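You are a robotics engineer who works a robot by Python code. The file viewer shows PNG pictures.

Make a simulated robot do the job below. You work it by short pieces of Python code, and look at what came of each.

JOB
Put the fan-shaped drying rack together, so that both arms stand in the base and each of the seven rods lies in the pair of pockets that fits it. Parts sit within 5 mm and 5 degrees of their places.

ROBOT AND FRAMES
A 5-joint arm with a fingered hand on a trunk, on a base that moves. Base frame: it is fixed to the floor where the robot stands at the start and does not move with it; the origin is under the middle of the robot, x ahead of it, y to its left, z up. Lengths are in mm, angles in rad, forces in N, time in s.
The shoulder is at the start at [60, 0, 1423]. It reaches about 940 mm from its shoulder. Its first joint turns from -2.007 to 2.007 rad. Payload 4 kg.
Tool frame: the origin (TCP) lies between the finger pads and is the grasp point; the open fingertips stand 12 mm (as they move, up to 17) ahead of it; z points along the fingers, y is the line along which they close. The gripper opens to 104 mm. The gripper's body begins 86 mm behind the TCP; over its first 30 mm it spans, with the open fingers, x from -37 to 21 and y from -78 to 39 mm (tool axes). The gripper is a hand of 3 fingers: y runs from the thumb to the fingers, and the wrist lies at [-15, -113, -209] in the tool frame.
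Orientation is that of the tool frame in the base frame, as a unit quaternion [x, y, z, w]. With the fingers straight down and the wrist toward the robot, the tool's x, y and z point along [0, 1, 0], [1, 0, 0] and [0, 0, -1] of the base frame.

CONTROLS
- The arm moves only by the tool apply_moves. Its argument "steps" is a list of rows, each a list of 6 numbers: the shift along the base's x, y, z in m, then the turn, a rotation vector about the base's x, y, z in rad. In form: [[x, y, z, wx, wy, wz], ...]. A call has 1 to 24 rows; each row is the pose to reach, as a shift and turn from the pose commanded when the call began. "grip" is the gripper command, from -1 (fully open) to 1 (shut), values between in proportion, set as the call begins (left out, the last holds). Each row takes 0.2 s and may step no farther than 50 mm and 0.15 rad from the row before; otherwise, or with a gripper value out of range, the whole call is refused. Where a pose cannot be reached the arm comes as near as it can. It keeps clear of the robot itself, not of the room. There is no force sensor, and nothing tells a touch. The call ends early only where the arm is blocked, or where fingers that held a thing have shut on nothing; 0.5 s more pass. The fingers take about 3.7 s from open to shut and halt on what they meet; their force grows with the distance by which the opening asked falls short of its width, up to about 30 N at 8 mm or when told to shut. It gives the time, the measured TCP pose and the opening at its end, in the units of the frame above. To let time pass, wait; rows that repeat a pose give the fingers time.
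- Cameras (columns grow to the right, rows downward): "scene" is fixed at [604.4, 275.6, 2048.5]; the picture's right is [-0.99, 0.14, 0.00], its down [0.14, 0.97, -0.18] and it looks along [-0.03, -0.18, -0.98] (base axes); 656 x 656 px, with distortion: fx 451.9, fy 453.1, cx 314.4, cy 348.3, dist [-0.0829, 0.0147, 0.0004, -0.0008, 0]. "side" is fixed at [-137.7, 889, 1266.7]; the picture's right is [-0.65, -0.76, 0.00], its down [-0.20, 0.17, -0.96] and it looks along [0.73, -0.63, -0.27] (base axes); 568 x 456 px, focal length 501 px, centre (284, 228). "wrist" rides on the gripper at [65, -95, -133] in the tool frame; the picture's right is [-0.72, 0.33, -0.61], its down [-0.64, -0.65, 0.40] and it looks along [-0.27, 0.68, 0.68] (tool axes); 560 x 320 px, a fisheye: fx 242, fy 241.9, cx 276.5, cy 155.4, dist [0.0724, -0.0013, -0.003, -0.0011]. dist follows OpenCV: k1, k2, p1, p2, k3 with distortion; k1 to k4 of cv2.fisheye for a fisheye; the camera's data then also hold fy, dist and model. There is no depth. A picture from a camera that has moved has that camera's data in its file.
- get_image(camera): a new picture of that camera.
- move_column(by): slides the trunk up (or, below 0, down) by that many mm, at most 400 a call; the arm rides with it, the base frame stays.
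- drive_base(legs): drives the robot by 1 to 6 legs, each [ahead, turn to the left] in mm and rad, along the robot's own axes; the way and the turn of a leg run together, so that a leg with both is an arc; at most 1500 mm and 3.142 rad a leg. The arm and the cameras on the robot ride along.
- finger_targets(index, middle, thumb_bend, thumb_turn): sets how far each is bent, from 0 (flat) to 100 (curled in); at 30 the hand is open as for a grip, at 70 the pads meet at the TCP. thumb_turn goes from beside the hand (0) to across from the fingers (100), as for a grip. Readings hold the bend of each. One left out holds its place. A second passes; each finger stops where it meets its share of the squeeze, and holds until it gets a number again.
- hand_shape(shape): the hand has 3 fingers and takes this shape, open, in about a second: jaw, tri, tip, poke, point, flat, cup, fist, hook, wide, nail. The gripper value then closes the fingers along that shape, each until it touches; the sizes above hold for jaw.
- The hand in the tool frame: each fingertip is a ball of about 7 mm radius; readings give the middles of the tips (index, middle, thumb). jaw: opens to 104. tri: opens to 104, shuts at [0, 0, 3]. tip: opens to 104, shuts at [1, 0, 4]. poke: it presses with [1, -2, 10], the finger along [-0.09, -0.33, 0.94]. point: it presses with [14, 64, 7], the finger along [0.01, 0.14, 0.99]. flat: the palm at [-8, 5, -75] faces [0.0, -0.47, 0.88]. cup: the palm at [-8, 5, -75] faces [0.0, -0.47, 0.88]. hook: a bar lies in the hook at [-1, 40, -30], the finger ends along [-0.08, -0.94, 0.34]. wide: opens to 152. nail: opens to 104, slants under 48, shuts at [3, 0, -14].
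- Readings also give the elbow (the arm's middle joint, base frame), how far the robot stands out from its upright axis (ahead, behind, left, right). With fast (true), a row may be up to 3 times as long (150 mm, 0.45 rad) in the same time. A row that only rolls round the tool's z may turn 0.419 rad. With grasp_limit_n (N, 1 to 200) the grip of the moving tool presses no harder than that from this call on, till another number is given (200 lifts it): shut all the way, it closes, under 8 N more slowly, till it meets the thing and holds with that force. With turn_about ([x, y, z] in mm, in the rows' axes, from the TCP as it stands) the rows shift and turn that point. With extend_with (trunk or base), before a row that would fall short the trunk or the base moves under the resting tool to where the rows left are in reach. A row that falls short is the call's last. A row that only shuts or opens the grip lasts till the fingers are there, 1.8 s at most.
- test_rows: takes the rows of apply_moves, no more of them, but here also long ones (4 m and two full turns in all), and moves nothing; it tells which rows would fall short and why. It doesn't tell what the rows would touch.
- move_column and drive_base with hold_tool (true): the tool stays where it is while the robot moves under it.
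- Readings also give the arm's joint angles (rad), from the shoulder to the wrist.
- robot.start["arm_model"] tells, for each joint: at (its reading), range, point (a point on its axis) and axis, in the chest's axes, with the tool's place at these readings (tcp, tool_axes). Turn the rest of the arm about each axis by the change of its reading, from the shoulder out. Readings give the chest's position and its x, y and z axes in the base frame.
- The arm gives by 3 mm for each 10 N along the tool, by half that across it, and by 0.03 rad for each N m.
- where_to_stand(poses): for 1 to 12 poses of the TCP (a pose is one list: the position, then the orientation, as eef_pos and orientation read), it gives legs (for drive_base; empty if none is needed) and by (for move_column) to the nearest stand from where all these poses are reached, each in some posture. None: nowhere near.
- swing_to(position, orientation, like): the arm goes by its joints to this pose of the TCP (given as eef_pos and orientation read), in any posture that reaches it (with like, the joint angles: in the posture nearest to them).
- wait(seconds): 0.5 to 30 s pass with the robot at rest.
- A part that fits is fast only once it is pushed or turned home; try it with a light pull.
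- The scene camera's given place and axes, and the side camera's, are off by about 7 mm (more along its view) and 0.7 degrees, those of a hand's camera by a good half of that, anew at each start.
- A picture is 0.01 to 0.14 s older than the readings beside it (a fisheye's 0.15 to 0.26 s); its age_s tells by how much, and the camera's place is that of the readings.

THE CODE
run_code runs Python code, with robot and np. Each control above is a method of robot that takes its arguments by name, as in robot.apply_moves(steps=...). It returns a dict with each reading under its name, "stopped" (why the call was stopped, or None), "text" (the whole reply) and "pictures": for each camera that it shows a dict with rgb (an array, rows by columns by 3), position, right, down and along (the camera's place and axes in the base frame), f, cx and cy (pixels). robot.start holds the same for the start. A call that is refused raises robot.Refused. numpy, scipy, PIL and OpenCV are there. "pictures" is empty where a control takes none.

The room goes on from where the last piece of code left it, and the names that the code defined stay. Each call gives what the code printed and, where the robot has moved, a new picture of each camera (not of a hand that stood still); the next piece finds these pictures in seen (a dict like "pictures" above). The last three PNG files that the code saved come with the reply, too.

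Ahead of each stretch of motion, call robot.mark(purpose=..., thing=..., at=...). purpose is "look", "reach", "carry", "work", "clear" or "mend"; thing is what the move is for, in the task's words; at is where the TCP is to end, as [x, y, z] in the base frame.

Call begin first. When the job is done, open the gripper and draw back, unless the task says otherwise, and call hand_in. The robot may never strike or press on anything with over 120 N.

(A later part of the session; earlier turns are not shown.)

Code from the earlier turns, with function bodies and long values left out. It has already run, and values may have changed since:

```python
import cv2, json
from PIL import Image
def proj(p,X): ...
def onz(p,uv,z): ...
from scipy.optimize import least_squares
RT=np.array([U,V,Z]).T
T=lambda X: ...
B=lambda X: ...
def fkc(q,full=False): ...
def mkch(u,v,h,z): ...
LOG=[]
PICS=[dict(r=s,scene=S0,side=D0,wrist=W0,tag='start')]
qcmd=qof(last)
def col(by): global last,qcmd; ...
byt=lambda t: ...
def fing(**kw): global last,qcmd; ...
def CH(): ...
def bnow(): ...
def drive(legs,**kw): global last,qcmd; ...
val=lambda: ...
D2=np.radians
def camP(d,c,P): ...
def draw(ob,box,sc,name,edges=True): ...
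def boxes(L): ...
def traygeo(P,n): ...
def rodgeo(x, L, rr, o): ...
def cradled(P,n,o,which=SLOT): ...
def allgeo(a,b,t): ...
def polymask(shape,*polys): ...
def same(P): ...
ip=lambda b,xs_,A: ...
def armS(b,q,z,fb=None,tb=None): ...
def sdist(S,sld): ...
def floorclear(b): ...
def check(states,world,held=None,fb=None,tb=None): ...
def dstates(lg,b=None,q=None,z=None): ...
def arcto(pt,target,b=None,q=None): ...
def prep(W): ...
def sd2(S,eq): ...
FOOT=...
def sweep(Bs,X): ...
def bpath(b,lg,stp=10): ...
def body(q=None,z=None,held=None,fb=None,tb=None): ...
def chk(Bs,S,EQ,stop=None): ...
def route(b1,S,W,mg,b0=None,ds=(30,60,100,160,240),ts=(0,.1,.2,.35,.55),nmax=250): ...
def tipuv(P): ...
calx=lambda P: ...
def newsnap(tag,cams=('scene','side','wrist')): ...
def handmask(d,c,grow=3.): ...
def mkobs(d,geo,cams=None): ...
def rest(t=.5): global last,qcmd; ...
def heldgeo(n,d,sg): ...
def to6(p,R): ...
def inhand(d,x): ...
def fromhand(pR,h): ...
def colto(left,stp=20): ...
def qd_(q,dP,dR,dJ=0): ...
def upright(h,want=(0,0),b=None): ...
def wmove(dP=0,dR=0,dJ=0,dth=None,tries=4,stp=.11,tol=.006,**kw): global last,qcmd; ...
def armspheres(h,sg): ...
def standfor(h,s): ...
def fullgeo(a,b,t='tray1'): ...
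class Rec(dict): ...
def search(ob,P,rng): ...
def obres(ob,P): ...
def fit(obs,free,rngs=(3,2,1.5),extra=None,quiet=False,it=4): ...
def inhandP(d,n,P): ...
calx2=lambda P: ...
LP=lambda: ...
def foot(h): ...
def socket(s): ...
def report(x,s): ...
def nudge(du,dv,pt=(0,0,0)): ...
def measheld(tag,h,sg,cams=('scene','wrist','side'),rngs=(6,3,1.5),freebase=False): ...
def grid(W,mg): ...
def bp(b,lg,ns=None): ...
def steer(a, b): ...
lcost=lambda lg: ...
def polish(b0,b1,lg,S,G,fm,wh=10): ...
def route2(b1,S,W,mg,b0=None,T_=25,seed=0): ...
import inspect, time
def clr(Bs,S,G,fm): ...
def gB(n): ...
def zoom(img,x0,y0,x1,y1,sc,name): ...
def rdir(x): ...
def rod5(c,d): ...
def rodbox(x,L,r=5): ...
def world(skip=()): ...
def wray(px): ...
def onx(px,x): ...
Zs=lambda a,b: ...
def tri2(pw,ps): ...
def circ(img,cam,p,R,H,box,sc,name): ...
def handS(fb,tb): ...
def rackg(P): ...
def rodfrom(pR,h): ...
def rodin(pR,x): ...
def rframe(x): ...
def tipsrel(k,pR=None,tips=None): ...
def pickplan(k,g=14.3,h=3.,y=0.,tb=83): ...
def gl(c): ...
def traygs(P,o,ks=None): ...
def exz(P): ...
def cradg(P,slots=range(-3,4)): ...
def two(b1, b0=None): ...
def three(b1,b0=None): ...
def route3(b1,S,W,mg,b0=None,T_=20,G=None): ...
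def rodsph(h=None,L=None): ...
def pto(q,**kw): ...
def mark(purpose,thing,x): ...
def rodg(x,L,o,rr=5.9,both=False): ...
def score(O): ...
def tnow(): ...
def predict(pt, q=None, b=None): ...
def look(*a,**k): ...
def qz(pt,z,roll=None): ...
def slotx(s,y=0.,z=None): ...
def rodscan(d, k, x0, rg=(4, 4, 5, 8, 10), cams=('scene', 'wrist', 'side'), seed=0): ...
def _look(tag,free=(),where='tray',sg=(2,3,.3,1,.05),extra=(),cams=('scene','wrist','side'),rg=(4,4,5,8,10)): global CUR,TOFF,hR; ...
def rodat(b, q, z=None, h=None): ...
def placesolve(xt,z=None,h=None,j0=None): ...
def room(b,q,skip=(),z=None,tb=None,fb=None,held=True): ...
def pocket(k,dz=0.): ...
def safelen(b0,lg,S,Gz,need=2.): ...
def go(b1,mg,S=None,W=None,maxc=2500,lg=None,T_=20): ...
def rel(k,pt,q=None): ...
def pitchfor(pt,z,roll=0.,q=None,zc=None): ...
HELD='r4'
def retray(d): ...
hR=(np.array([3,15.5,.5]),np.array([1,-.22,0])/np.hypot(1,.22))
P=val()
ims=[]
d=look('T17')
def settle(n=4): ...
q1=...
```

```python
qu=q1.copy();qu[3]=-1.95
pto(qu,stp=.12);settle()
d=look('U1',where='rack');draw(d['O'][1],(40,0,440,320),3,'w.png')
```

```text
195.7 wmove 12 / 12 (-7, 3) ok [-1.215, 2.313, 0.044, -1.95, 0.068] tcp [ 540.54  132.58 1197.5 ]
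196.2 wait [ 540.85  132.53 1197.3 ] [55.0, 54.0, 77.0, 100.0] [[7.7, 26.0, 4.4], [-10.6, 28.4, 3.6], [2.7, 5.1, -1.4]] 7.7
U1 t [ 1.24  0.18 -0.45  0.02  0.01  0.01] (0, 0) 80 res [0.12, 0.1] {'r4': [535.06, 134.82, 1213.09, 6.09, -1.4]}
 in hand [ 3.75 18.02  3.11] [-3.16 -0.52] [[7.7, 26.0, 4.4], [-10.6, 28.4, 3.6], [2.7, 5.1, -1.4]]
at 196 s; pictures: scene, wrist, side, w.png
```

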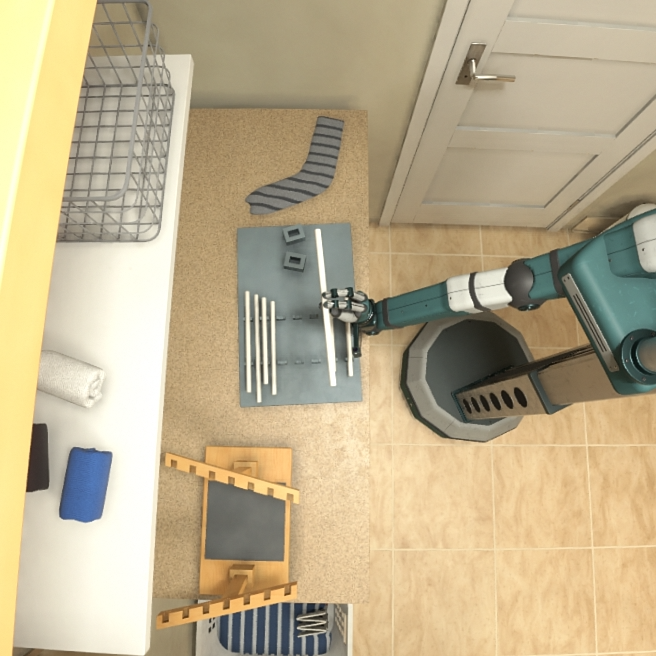

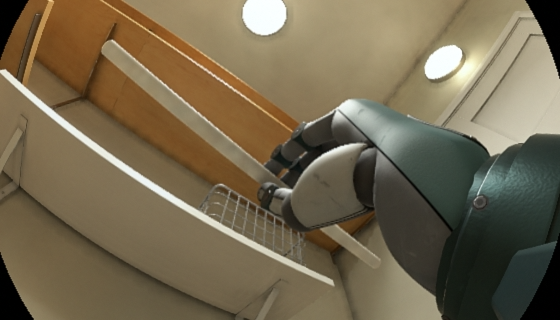

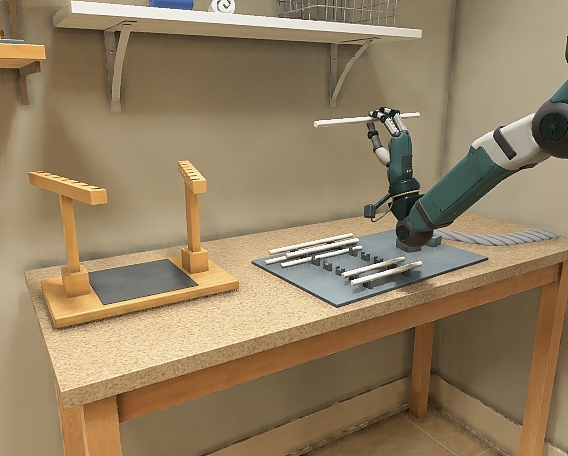

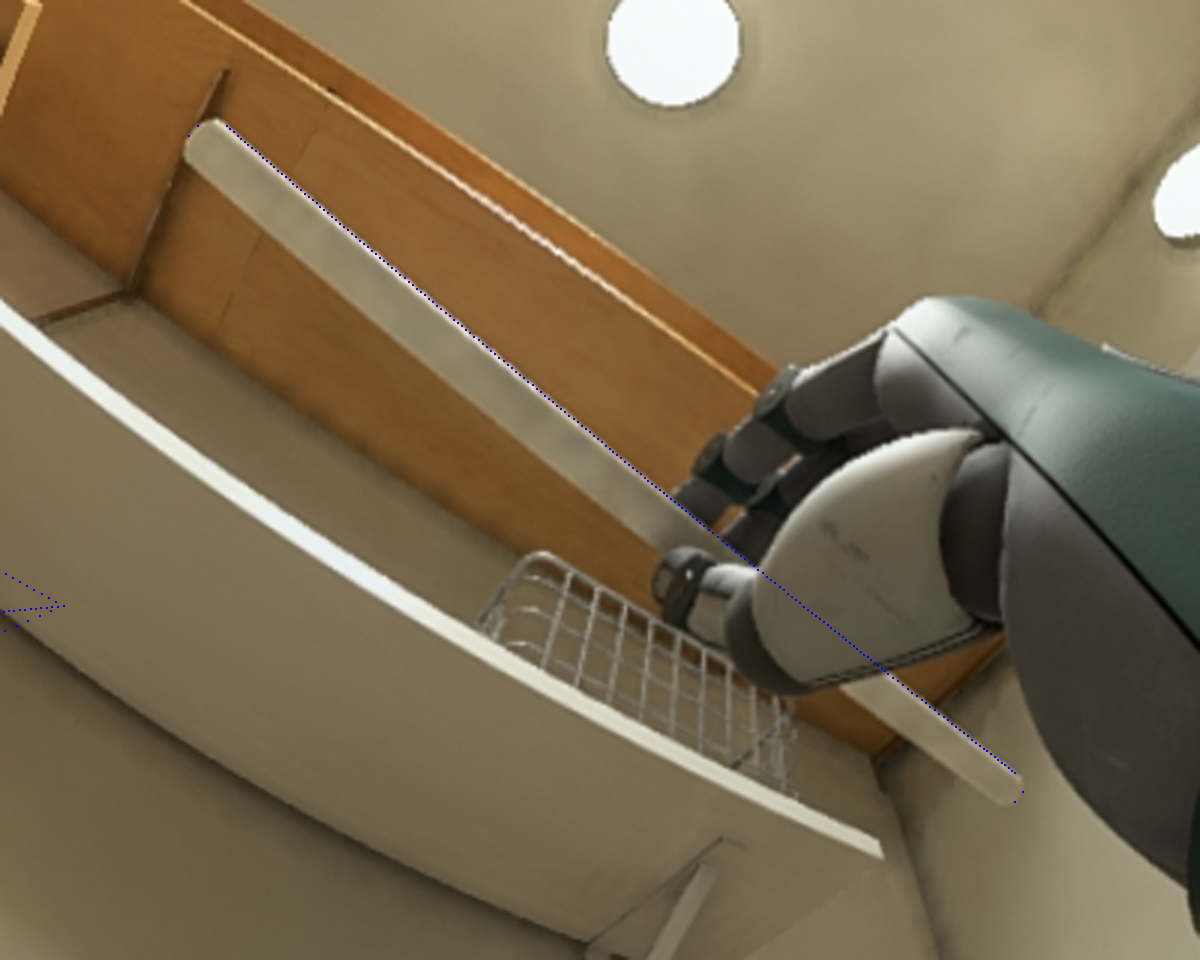

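```python
P=val();H_=handS(55,77);p_,R_=tnow();Sw=armS(bnow(),qcmd,CH()[0][2])[0];H_=np.c_[(Sw[:,:3]-p_)@R_,Sw[:,3]];H_=H_[H_[:,3]>12]
circ(d['side']['rgb'],camP(d,'side',P),p_,R_,H_,(340,95,500,260),6,'d.png');circ(d['scene']['rgb'],camP(d,'scene',P),p_,R_,H_,(305,270,430,370),8,'s.png')
b1,q1=placesolve(pocket(3));print(b1,q1,room(b1,qcmd))
MR_={'*':14,'A':17,'B':17,'floor':2}
lg=route3(b1,body(held=rodsph()),world(),MR_,T_=30)
```

```text
[ 94.85 669.24 -72.65] [-1.22  2.31  0.04 -1.32  0.06] {'floor': 6.6, 'A': 23.6, 'B': 32.3}
route 1636 [[-414.1, -0.87], [-448.66, 0.03], [87.05, 0.38], [185.95, 0.35]] {'floor': 2.7, 'A': 22.9, 'B': 16.9} 33
at 196 s; pictures: d.png, s.png
```

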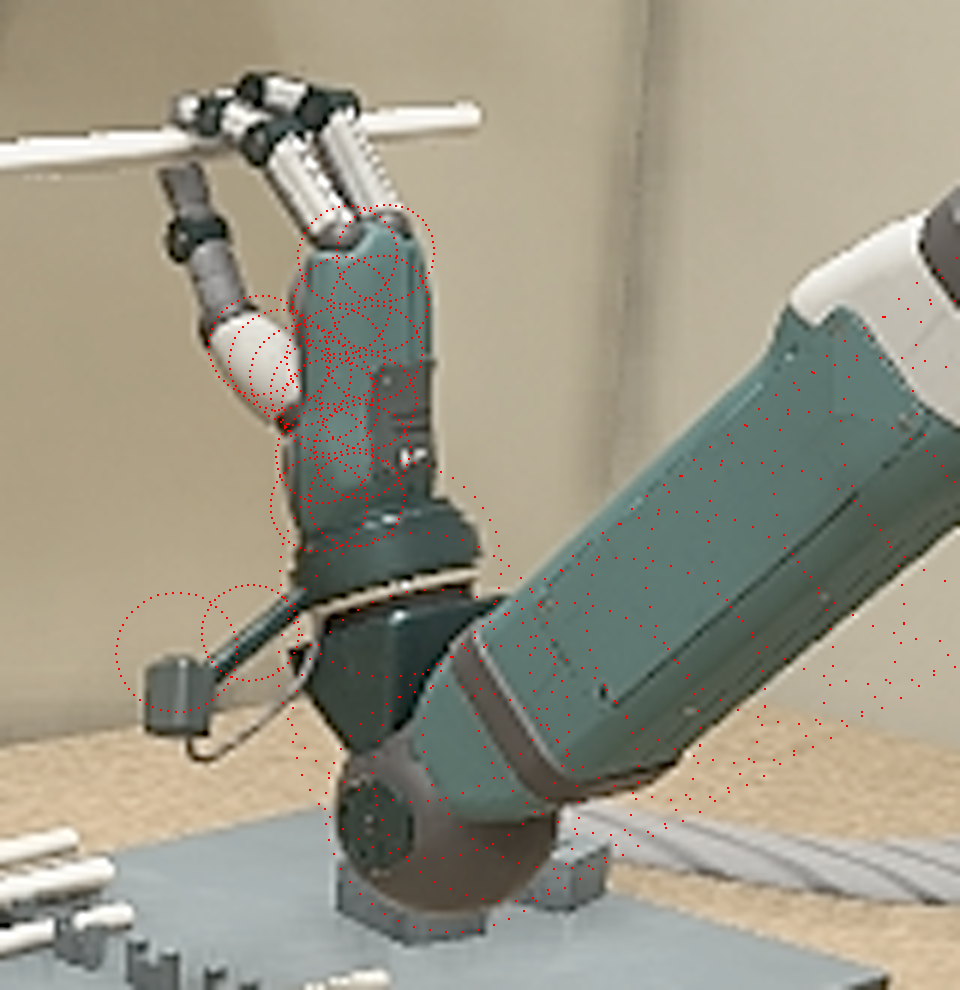

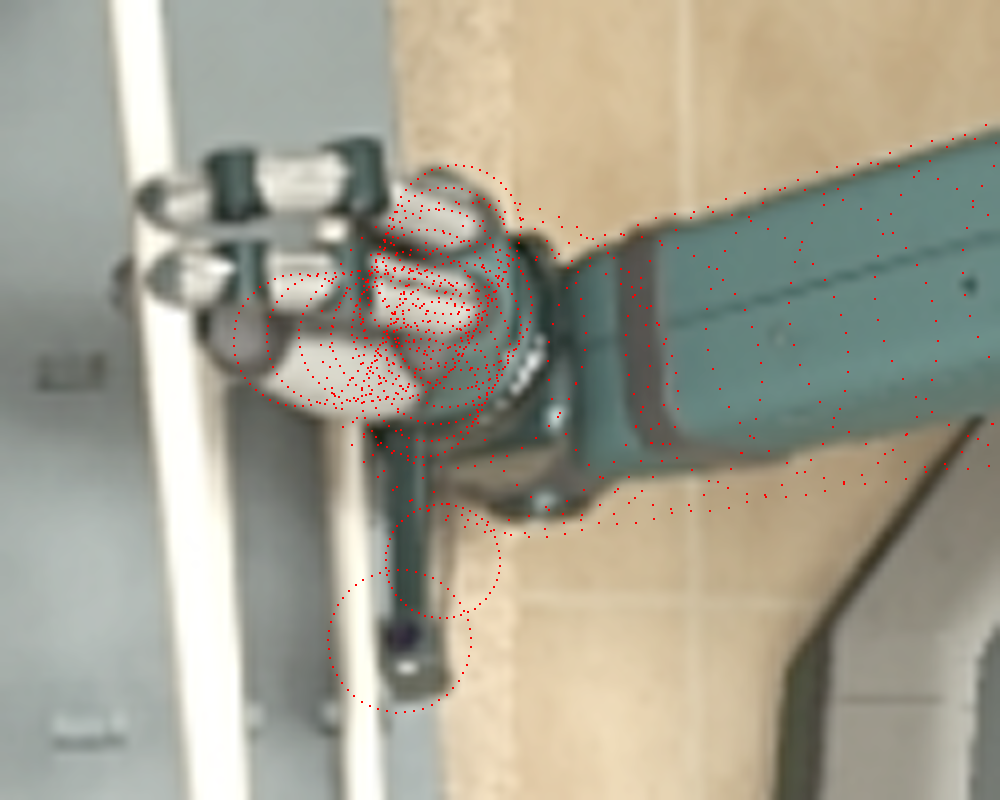

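```python
_handS=handS
def handS(fb,tb): return np.r_[_handS(fb,tb)[:-2],[[69,-105,-143,18],[45,-88,-140,12],[25,-72,-138,12]]]
def armS(b,q,z,fb=None,tb=None):
    ch=mkch(*b,z);p,R,w=fkc(q,True);w=T(ch[0]+w@ch[1].T);p=T(ch[0]+ch[1]@p);R=RT.T@ch[1]@R
    H=handS(last['bend'][0] if fb is None else fb,last['bend'][2] if tb is None else tb);F=np.linspace(w[2],w[3],14)
    return np.r_[np.c_[p+H[:,:3]@R.T,H[:,3]],np.c_[F,np.linspace(52,42,14)],np.c_[F[:-2]+[0,0,22],np.linspace(48,42,12)]],p,R
cam=camP(d,'scene',val());print([T(onz(cam,(x,655),0)).round().tolist() for x in (360,450,550,655)])
BP=np.array([T(np.array([*l['robot x, y, heading'][:2],0])) for l in LOG if 'robot x, y, heading' in l]);print(BP[BP[:,1].argmax()])
X_=np.array([[u,v,0] for u in (-200,0,200) for v in (1200,1300)])
for dd in PICS:
    if 'wrist' in dd:
        uv=proj(dd['wrist'],B(X_));ok=(uv[:,0]>0)&(uv[:,0]<560)&(uv[:,1]>0)&(uv[:,1]<320)&(np.linalg.norm(uv-[276,155],axis=1)<285)&((B(X_)-dd['wrist']['position'])@dd['wrist']['along']>0)
        if ok.any(): print(dd['tag'],ok)
```

```text
[[[344.0, 1316.0, 0.0]], [[-42.0, 1319.0, 0.0]], [[-484.0, 1331.0, 0.0]], [[-970.0, 1352.0, 0.0]]]
[  42.79 1048.69    0.  ]
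at 196 s; pictures: none, as the robot has not moved
```

```python
_go=go
def go(b1,mg,**k):
    for i in range(3):
        try: return _go(b1,mg,**k)
        except AssertionError as e:
            if "arm near the robot's body" not in str(e) or i==2: raise
            k.pop('lg',None);print('stopped, planning anew')
def safelen(b0,lg,S,Gz,need=2.):
    lg=np.array(lg);L=abs(lg[:,0])+740*abs(lg[:,1]);ns=np.maximum(1,np.ceil(L/8)).astype(int);Bs=bp(b0,lg,ns);cum=np.r_[0,np.cumsum(np.repeat(L/ns,ns))];e=(.009*cum+np.minimum(.7,cum*.05))[:,None]
    c=np.min([clr(Bs+e*np.array(a),S,Gz,-15) for a in ([.4,.4,.05],[-.4,.4,.05],[.4,-.4,-.05],[-.4,-.4,-.05])],0);bad=np.nonzero(c<min(need,c[0]-.8))[0]
    return (None if not len(bad) else cum[bad[0]]),np.cumsum(L)
LGIN=lg
go(b1,MR_,lg=lg)
for j in (-1.95,-1.8,-1.6,-1.45,-1.4): q=q1.copy();q[3]=j;print(j,rodat(bnow(),q)-pocket(3),room(bnow(),q))
```

```text
path {'floor': 2.7, 'B': 16.9}
204.0 drive [[-414.221, -0.874], [-448.727, 0.028], [87.152, 0.381], [186.021, 0.35]] [] base [ 94.57 672.7  -72.43] err [-0.27  3.46  0.21] tcp [ 738.23  601.83 1197.6 ] [-1.215, 2.314, 0.042, -1.95, 0.068]
-1.95 [-106.94   11.49  112.64   -0.33   -1.57] {'floor': 7.1, 'A': 32.2, 'B': 30.5}
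-1.8 [-75.46   9.94  92.47  -0.11  -1.23] {'floor': 7.1, 'A': 30.5, 'B': 30.5}
-1.6 [-38.83   8.14  58.69   0.09  -0.74] {'floor': 7.1, 'A': 27.0, 'B': 30.5}
-1.45 [-16.17   7.02  28.93   0.18  -0.35] {'floor': 7.1, 'A': 13.7, 'B': 15.8}
-1.4 [-9.63  6.7  18.29  0.2  -0.22] {'floor': 7.1, 'base': 59.8, 'A': 3.7, 'B': 5.1}
at 204 s; pictures: scene, wrist, side
```

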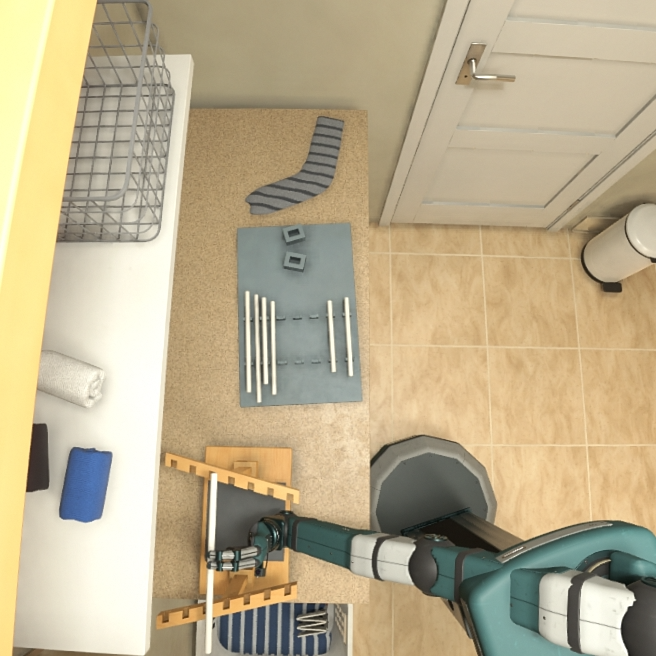

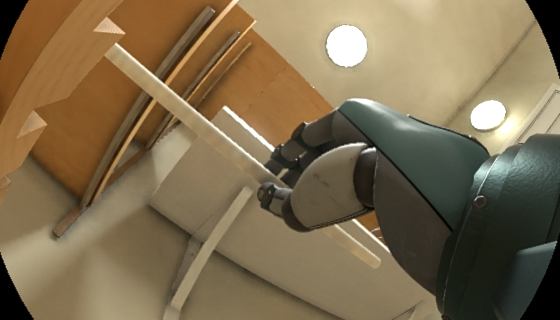

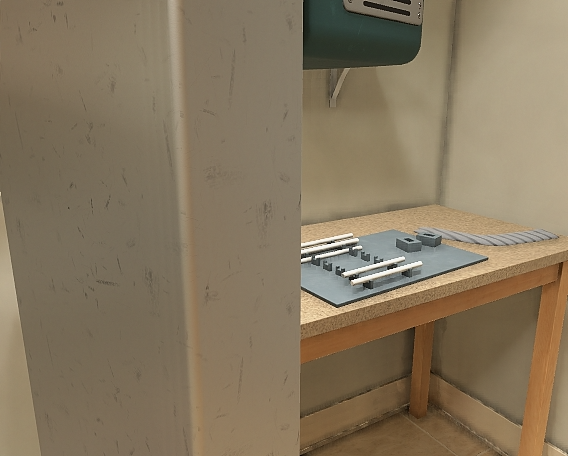

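```python
def aim(xt,dz):
    # joints that put the rod level at height dz over its seat, and where it would land
    def js(z):
        q=qcmd.copy()
        def f(x): q[3:]=x;e=rodat(bnow(),q)-xt;return [e[2]-z,5*e[4]]
        f(least_squares(f,[-.45 if xt[2]<995 else -1.3,qcmd[4]+.001]).x);return q
    q=js(dz);return q,rodat(bnow(),q)-xt
def ends(x,xt,L): return np.array([(x[:3]+s*rdir(x)*L/2-xt[:3]-s*rdir(xt)*L/2) for s in (-1,1)]).round(1).tolist()
xt=pocket(3);q,e=aim(xt,7);print(e)
nudge(-e[0],-e[1],hR[0])
pto(aim(xt,21)[0]);settle()
d=look('P1',where='rack',cams=('scene','wrist'),rg=(2,3,2,2,2));print(ends(val()[HELD],xt,310),aim(xt,7)[1])
draw(d['O'][1],(40,0,440,320),3,'w.png');draw(d['O'][0],(145,440,310,640),5,'s.png')
```

```text
[-3.1   6.41  7.    0.26  0.  ]
204.9 drive [[9.366, 0.004]] [] base [ 96.24 664.97 -72.18] err [-1.17  1.19  0.03] tcp [ 741.23  597.16 1197.3 ] [-1.216, 2.314, 0.042, -1.95, 0.066]
206.3 wmove 5 / 5 (-8, 3) ok [-1.216, 2.314, 0.044, -1.417, 0.065] tcp [ 827.02  592.53 1105.2 ]
206.8 wait [ 827.51  592.01 1105.2 ] [55.0, 54.0, 77.0, 100.0] [[7.7, 26.0, 4.4], [-10.6, 28.4, 3.6], [2.7, 5.1, -1.4]] 7.7
207.3 wait [ 827.51  592.01 1105.1 ] [55.0, 54.0, 77.0, 100.0] [[7.7, 26.0, 4.4], [-10.6, 28.4, 3.6], [2.7, 5.1, -1.4]] 7.7
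P1 t [ 0.33  0.   -2.42  0.    0.03 -0.03] (130, 140) 63 res [0.11, 0.11] {'r4': [830.82, 594.26, 1119.07, 0.33, -0.16]}
 in hand [ 2.88 17.1   2.44] [-3.22 -0.52] [[7.7, 26.0, 4.4], [-10.6, 28.4, 3.6], [2.7, 5.1, -1.4]]
[[-8.1, 0.4, 19.2], [-11.7, 0.4, 18.2]] [-3.36  0.13  7.    0.69 -0.  ]
at 207 s; pictures: scene, wrist, side, w.png, s.png
```

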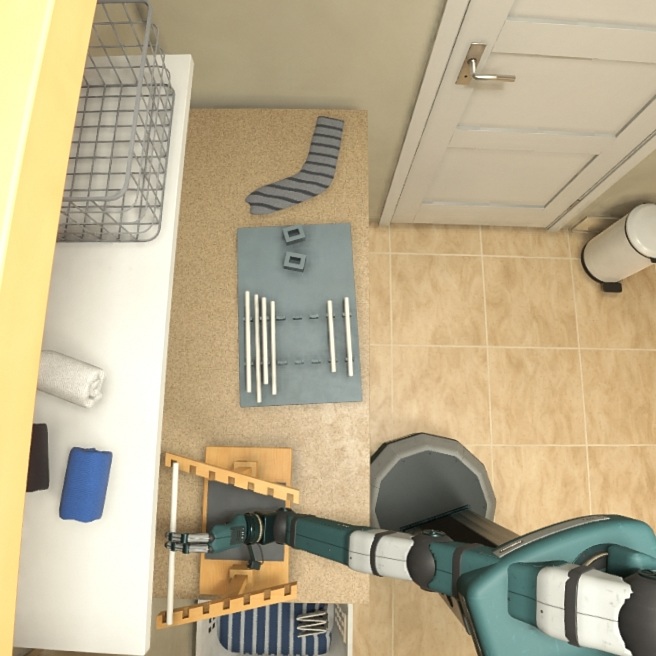

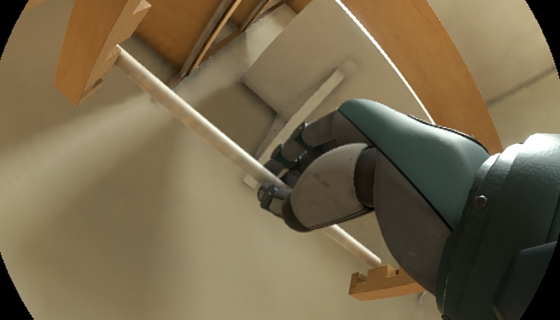

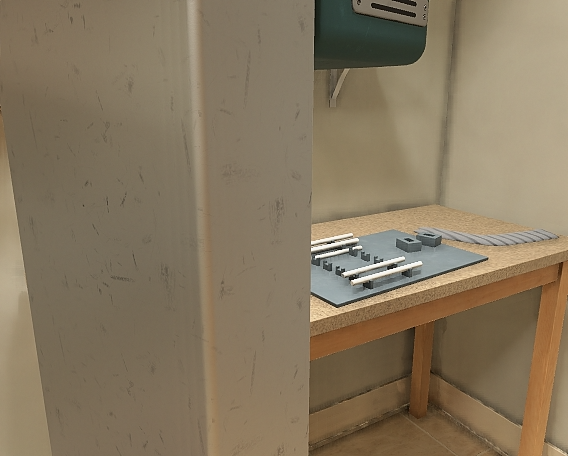

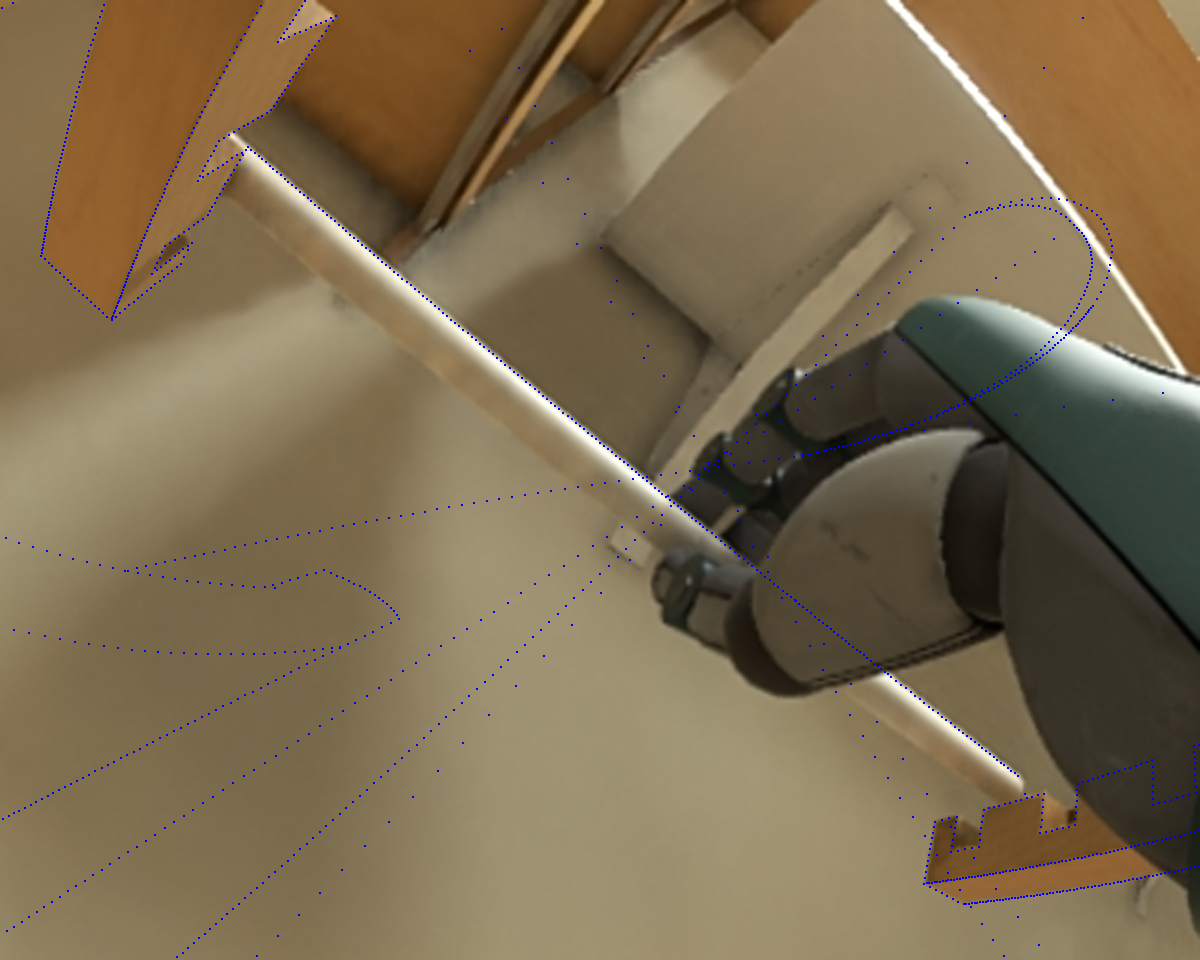

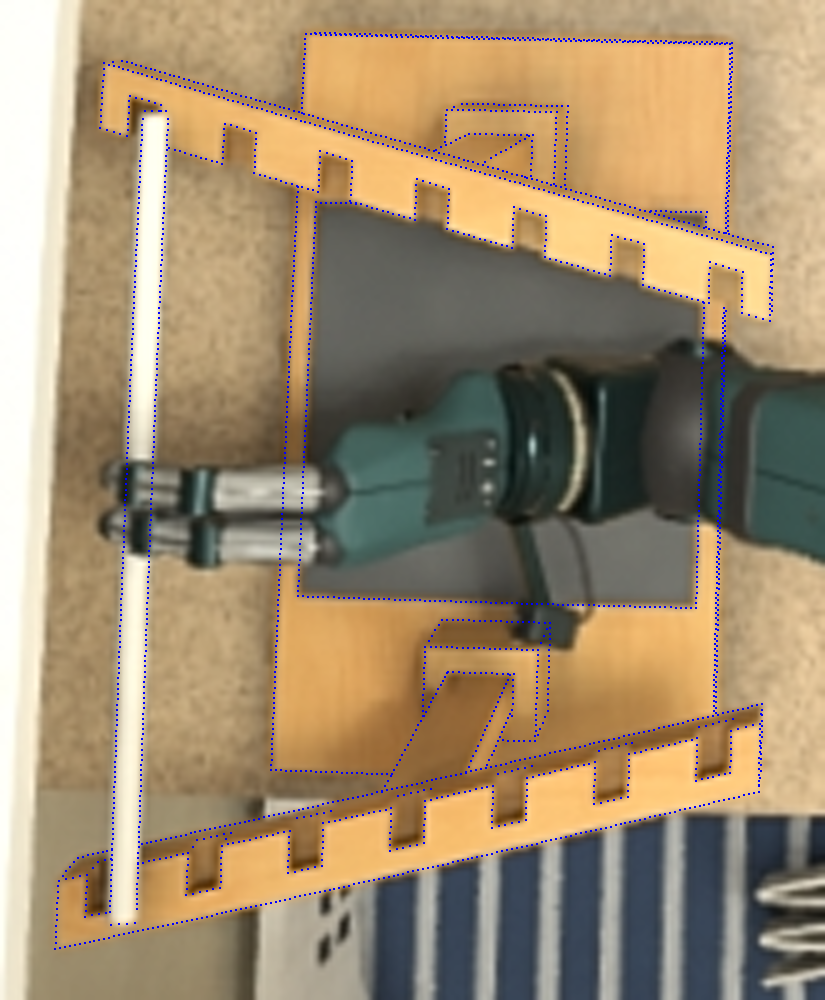

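```python
def small(b1,S,W,mg,n=60,seed=0):
    # short correction in a tight place: three or four arcs
    b0=bnow();G=grid(W,mg);fm=mg.get('floor',15);rng=np.random.default_rng(seed);out=[];t0=time.time()
    for i in range(n):
        m=rng.choice([2,3,3,4]);t=rng.normal(size=m)*.08;lg=np.c_[t*785+rng.normal(size=m)*20,t]
        p=polish(b0,np.array(b1),lg,S,G,fm);p=[a for a in p if abs(a[0])+700*abs(a[1])>.4];Bs=bp(b0,p)
        if clr(Bs,S,G,fm).min()>=0 and abs((Bs[-1]-b1)*[1,1,12]).max()<.5: out.append(p)
        if time.time()-t0>12: break
    out.sort(key=lcost)
    if out: print('small',round(lcost(out[0])),np.round(out[0],3).tolist(),chk(bp(b0,out[0]),S,prep(W)));return out[0]
S=body();W=world()
for dz in (7,15):
    b_,q_=placesolve(pocket(3,dz));print(dz,b_-bnow());lg=small(b_,S,W,{'*':10,'floor':-8})
```

```text
7 [ 4.25  8.75 -0.69]
small 369 [[-42.198, -0.163], [-68.532, 0.065], [103.101, 0.087]] {'floor': 0.2, 'base': 59.1, 'A': 11.0, 'B': 10.5}
15 [ 8.74  9.37 -0.76]
at 207 s; pictures: none, as the robot has not moved
```

```python
fing(middle=53.5);settle()
d=look('P2',where='rack',cams=('scene','wrist'),rg=(2,3,2,3,5));print(ends(val()[HELD],xt,310),aim(xt,7)[1],aim(xt,15)[1])
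```

```text
208.3 fing {'middle': 53.5} None [55.0, 52.0, 77.0, 100.0] [[7.7, 26.0, 4.4], [-10.2, 29.9, 4.9], [2.7, 5.1, -1.4]] 7.5
208.8 wait [ 827.53  591.91 1105.2 ] [55.0, 52.0, 77.0, 100.0] [[7.7, 26.0, 4.4], [-10.2, 29.9, 4.9], [2.7, 5.1, -1.4]] 7.5
P2 t [ 0.34 -0.12 -2.07 -0.    0.02 -0.02] (132, 142) 60 res [0.11, 0.11] {'r4': [830.83, 595.1, 1119.62, 1.57, -2.34]}
 in hand [ 3.96 17.54  2.49] [-5.45 -1.73] [[7.7, 26.0, 4.4], [-10.2, 29.9, 4.9], [2.7, 5.1, -1.4]]
[[-4.7, 1.4, 25.6], [-15.1, 1.1, 12.9]] [-3.1   1.87  7.    3.39 -0.  ] [-7.48  2.15 15.    3.52  0.  ]
at 209 s; pictures: scene, wrist, side
```

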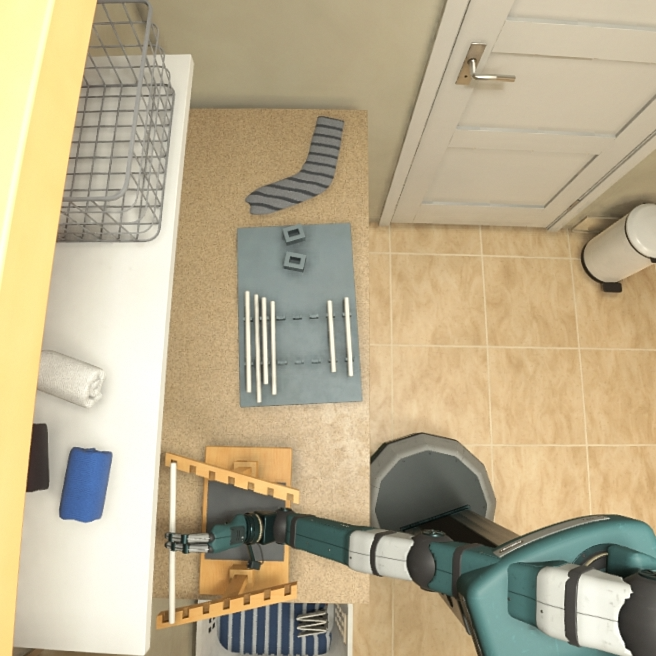

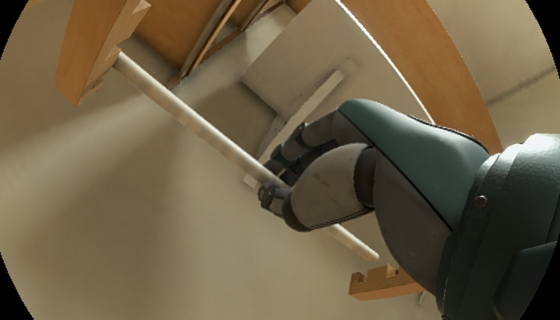

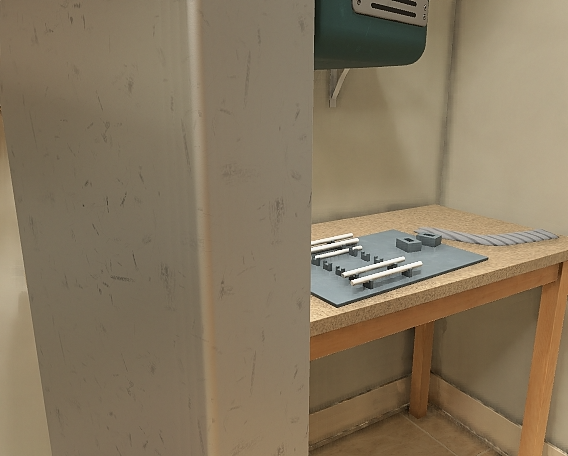

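```python
fing(middle=53.8);settle()
hR=(hR[0],np.array([1,-.035,0.]))
d=look('P3',where='rack',cams=('scene','wrist'),rg=(2,3,2,4,5));print(ends(val()[HELD],xt,310),aim(xt,7)[1],aim(xt,15)[1])
```

```text
209.8 fing {'middle': 53.8} None [55.0, 52.0, 77.0, 100.0] [[7.7, 26.0, 4.4], [-10.2, 29.9, 4.9], [2.7, 5.1, -1.4]] 7.5
210.3 wait [ 827.55  591.81 1105.2 ] [55.0, 52.0, 77.0, 100.0] [[7.7, 26.0, 4.4], [-10.2, 29.9, 4.9], [2.7, 5.1, -1.4]] 7.5
P3 t [ 0.27 -0.11 -2.39  0.    0.03 -0.01] (133, 144) 60 res [0.11, 0.1] {'r4': [830.83, 595.18, 1119.62, 1.58, -2.34]}
 in hand [ 4.06 17.52  2.49] [-5.44 -1.73] [[7.7, 26.0, 4.4], [-10.2, 29.9, 4.9], [2.7, 5.1, -1.4]]
[[-4.7, 1.5, 25.6], [-15.1, 1.1, 12.9]] [-3.08  1.94  7.    3.4  -0.  ] [-7.48  2.22 15.    3.53  0.  ]
at 210 s; pictures: scene, wrist, side
```

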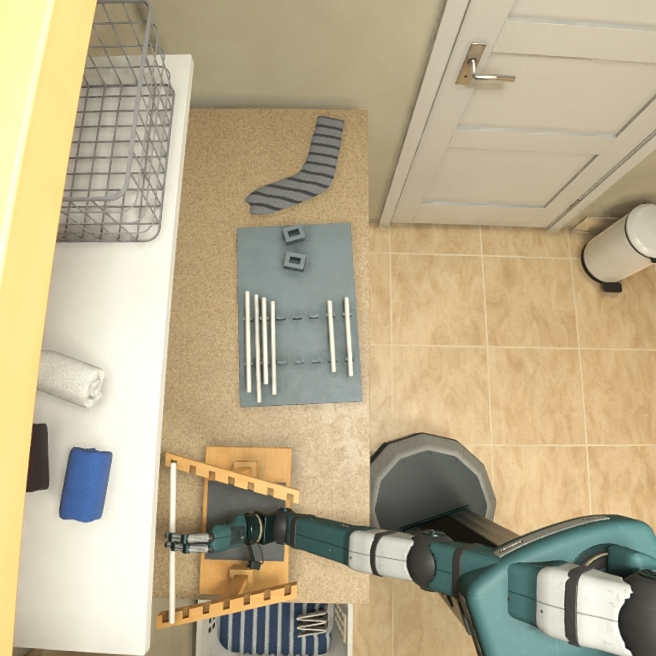

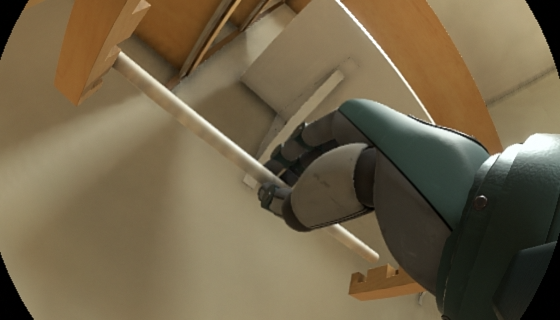

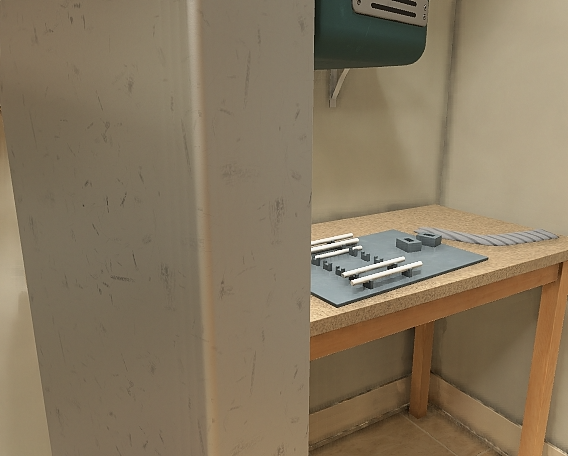

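```python
fing(middle=55.5);settle()
hR=(hR[0],np.array([1,-.035,0.]))
d=look('P4',where='rack',cams=('scene','wrist'),rg=(2,3,2,4,5));print(ends(val()[HELD],xt,310),aim(xt,7)[1],aim(xt,15)[1])
```

```text
211.1 fing {'middle': 55.5} None [56.0, 55.0, 77.0, 100.0] [[7.7, 26.0, 4.4], [-12.2, 26.0, 3.7], [2.5, 3.7, -1.5]] 7.7
211.6 wait [ 827.63  592.53 1105.2 ] [56.0, 56.0, 77.0, 100.0] [[7.7, 26.0, 4.4], [-12.2, 26.0, 3.7], [2.5, 3.7, -1.5]] 7.7
P4 t [ 0.27 -0.47 -2.19  0.04  0.05 -0.02] (135, 145) 62 res [0.13, 0.09] {'r4': [830.92, 595.06, 1118.33, 1.88, 1.99]}
 in hand [ 3.31 16.39  2.63] [-1.1 -2.1] [[7.7, 26.0, 4.4], [-12.2, 26.0, 3.7], [2.5, 3.7, -1.5]]
[[-3.8, 1.4, 12.6], [-15.8, 1.0, 23.3]] [-3.67 -0.11  7.    0.7   0.  ] [-8.06  0.13 15.    0.77 -0.  ]
at 212 s; pictures: scene, wrist, side
```

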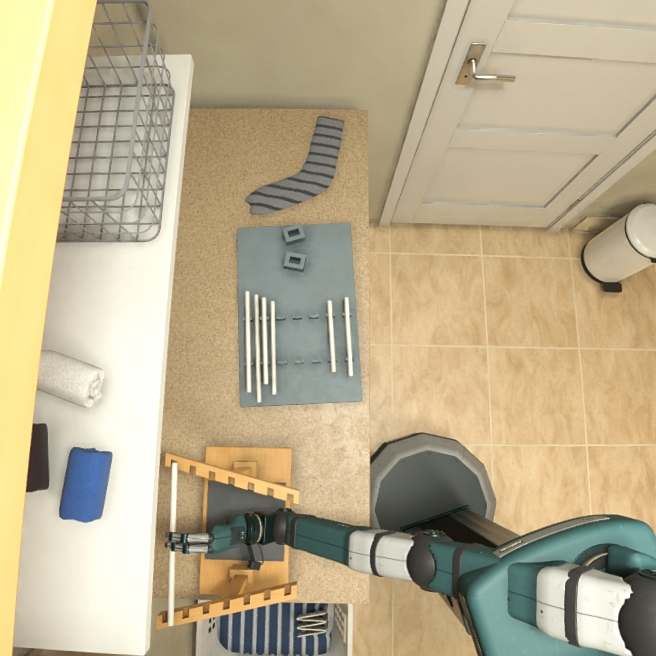

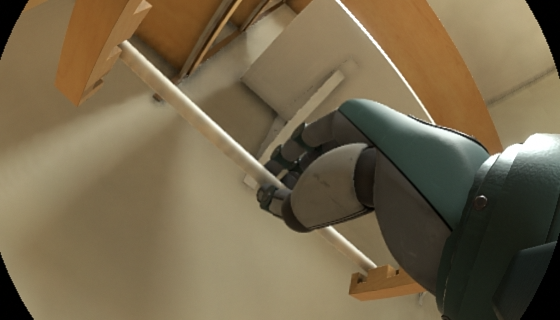

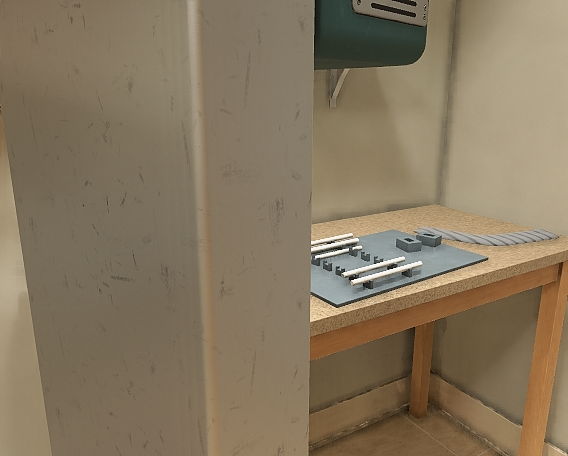

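```python
wmove(-.003,-.07);settle()
hR=(hR[0],np.array([1,.01,-.01]))
d=look('P5',where='rack',cams=('scene','wrist'),rg=(2,3,2,4,5));print(ends(val()[HELD],xt,310),aim(xt,7)[1],aim(xt,15)[1])
```

```text
212.2 wmove 1 / 1 (-4, 3) ok [-1.216, 2.309, 0.054, -1.421, 0.002] tcp [ 827.9   590.25 1104.2 ]
212.7 wait [ 828.02  590.16 1104.3 ] [56.0, 56.0, 77.0, 100.0] [[7.7, 26.0, 4.4], [-11.1, 25.5, 3.4], [3.6, 3.8, -1.9]] 7.8
P5 t [ 0.86 -0.31 -2.18  0.02  0.01  0.01] (123, 138) 62 res [0.11, 0.11] {'r4': [831.5, 592.59, 1117.71, -2.65, 1.46]}
 in hand [ 2.95 16.27  2.63] [1.35 0.23] [[7.7, 26.0, 4.4], [-11.1, 25.5, 3.4], [3.6, 3.8, -1.9]]
[[-15.5, -1.1, 13.4], [-3.0, -1.5, 21.2]] [-3.45 -2.25  7.   -3.32 -0.  ] [-7.86 -2.08 15.   -3.36 -0.  ]
at 213 s; pictures: scene, wrist, side
```

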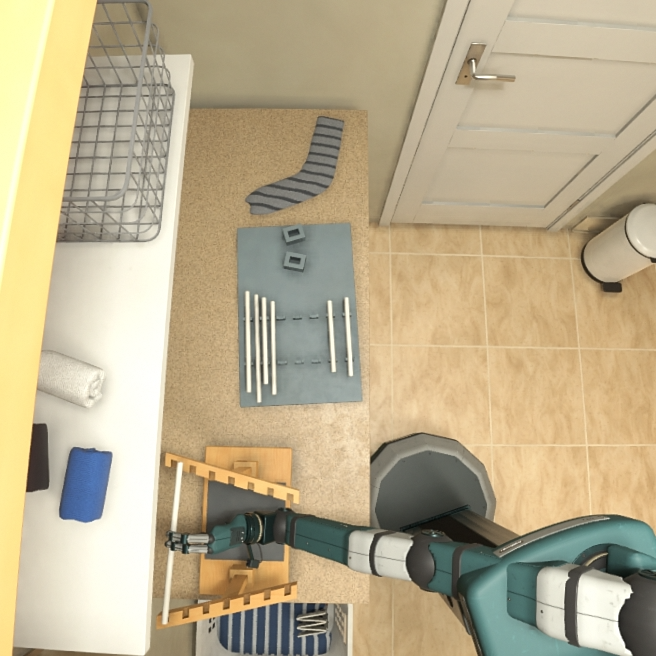

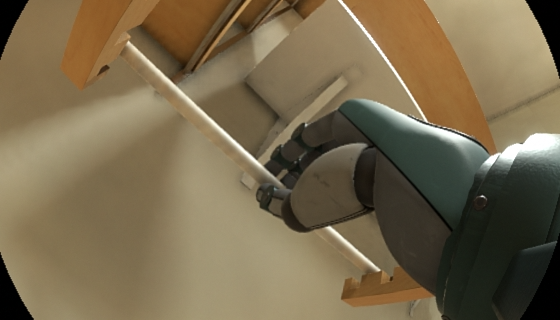

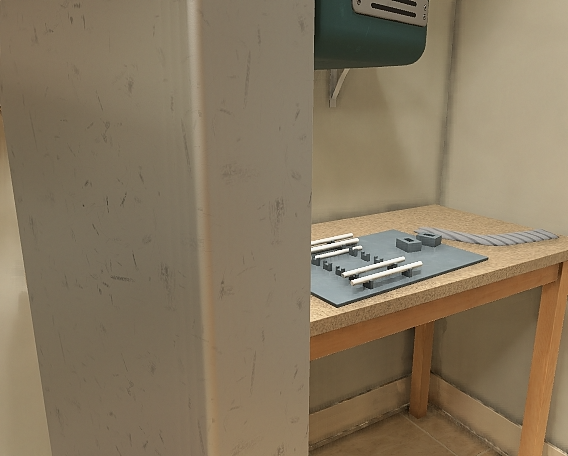

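```python
def finalsolve(xt):
    q=qcmd.copy();z=CH()[0][2]
    def f(x): q[3:]=x[2:4];return (rodat(bp(bnow(),[x[:2]],[1])[-1],q,z-x[4])-xt)*[1,1,1,5,5]
    o=least_squares(f,[1,.001,q[3],q[4]+.001,15],x_scale=[10,.02,.05,.05,10]);f(o.x);b=bp(bnow(),[o.x[:2]],[1])[-1]
    print('arc',o.x[:2].round(4).tolist(),'dq',(q-qcmd)[3:].round(3).tolist(),'down',o.x[4].round(1),room(b,q,held=False),room(b,q,z=z-o.x[4],held=False));return [o.x[:2].tolist()],q,o.x[4]
lg,q,dn=finalsolve(xt)
pto(q);settle()
d=look('P6',where='rack',cams=('scene','wrist'),rg=(2,3,2,4,5));print(ends(val()[HELD],xt,310));lg,q,dn=finalsolve(xt)
```

```text
arc [44.4286, 0.0599] dq [-0.067, -0.033] down 30.9 {'floor': 10.6, 'A': 32.5, 'B': 10.5} {'floor': 10.6, 'table': 53.6, 'base': 34.1, 'A': 32.4, 'B': 18.1}
213.4 wmove 1 / 1 (-4, 3) ok [-1.216, 2.32, 0.033, -1.477, -0.04] tcp [ 820.17  588.57 1116.9 ]
213.9 wait [ 820.27  588.59 1116.9 ] [56.0, 56.0, 77.0, 100.0] [[7.7, 26.0, 4.4], [-12.0, 25.2, 3.0], [3.6, 3.8, -1.9]] 7.8
P6 t [ 0.4   0.37 -1.9  -0.05  0.01 -0.04] (134, 145) 62 res [0.11, 0.12] {'r4': [822.52, 594.47, 1130.77, -4.08, 0.28]}
 in hand [ 4.89 16.3   2.66] [1.96 0.32] [[7.7, 26.0, 4.4], [-12.0, 25.2, 3.0], [3.6, 3.8, -1.9]]
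[[-28.3, 1.0, 29.7], [-8.1, 0.2, 31.1]]
arc [54.2723, 0.0697] dq [-0.024, -0.007] down 35.1 {'floor': 8.2, 'A': 36.1, 'B': 6.5} {'floor': 8.2, 'table': 48.8, 'base': 29.2, 'A': 36.0, 'B': 17.0}
at 214 s; pictures: scene, wrist, side
```

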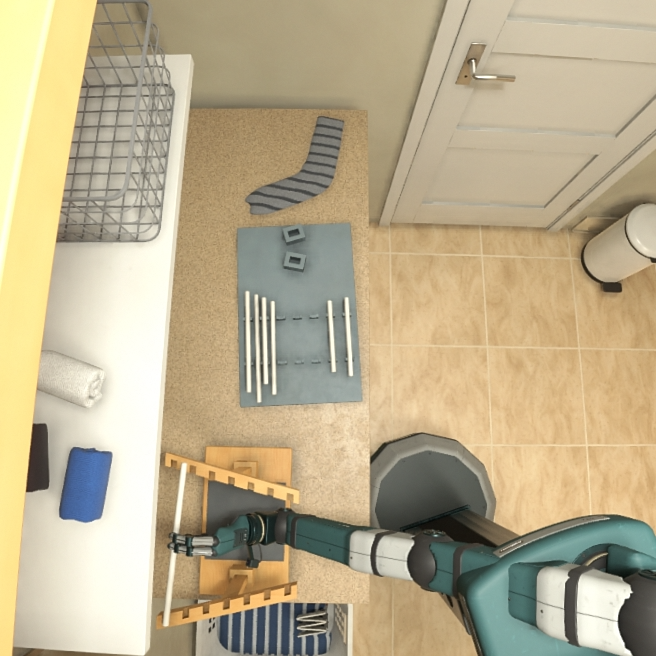

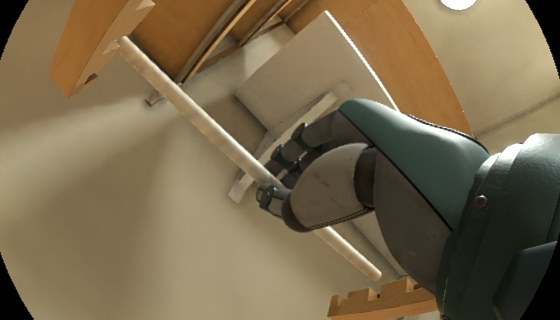

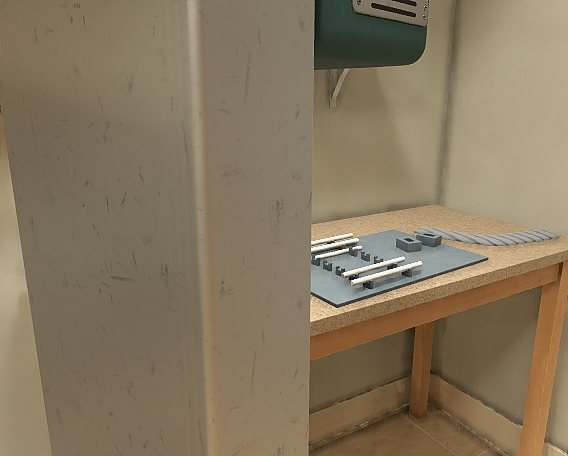

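```python
pto(q);col(-16)
def arcfor(xt,wy=0.):
    f=lambda x:((rodat(bp(bnow(),[x],[1])[-1],qcmd)-xt)*[1,1,0,wy,0])[[0,1,3]]
    o=least_squares(f,[1,.001],x_scale=[10,.02]);lg=[o.x.tolist()];print('arc',np.round(lg,4).tolist(),rodat(bp(bnow(),lg,[1])[-1],qcmd)-xt,chk(bp(bnow(),lg),body(held=rodsph()),prep(world())));return lg
lg=arcfor(xt);assert (rodat(bnow(),qcmd)-xt)[2]>15.5
drive(lg);settle()
d=look('P7',where='rack',cams=('scene','wrist'),rg=(2,3,2,2,2));print(ends(val()[HELD],xt,310))
draw(d['O'][0],(145,440,310,640),5,'s.png')
```

```text
214.3 wmove 1 / 1 (-6, 4) ok [-1.216, 2.313, 0.047, -1.508, -0.037] tcp [ 818.53  588.7  1122.2 ]
215.2 col -16 ok [] [-1.216, 2.318, 0.037, -1.504, -0.037] z 1105.1 -17.1 17.0
arc [[53.7892, 0.0696]] [-0.   -0.   20.36  0.29  0.35] {'floor': 3.7, 'base': 48.2, 'A': 8.0, 'B': 6.3}
216.5 drive [[53.789, 0.07]] [] base [115.11 610.11 -68.24] err [-0.15 -2.63 -0.06] tcp [ 839.09  586.92 1104.6 ] [-1.216, 2.313, 0.047, -1.506, -0.042]
217.0 wait [ 838.83  587.28 1105.5 ] [56.0, 56.0, 77.0, 100.0] [[7.7, 26.0, 4.4], [-12.0, 25.2, 3.0], [3.6, 3.8, -1.9]] 7.8
217.5 wait [ 838.68  587.56 1105.6 ] [56.0, 56.0, 77.0, 100.0] [[7.7, 26.0, 4.4], [-12.0, 25.2, 3.0], [3.6, 3.8, -1.9]] 7.8
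P7 t [ 0.4   0.3  -1.99  0.01  0.02 -0.02] (116, 124) 62 res [0.12, 0.11] {'r4': [840.95, 592.32, 1119.78, -0.24, 0.24]}
 in hand [ 3.79 16.26  2.61] [1.98 0.31] [[7.7, 26.0, 4.4], [-12.0, 25.2, 3.0], [3.6, 3.8, -1.9]]
[[0.5, -1.5, 18.8], [-0.1, -1.5, 20.0]]
at 218 s; pictures: scene, wrist, side, s.png
```

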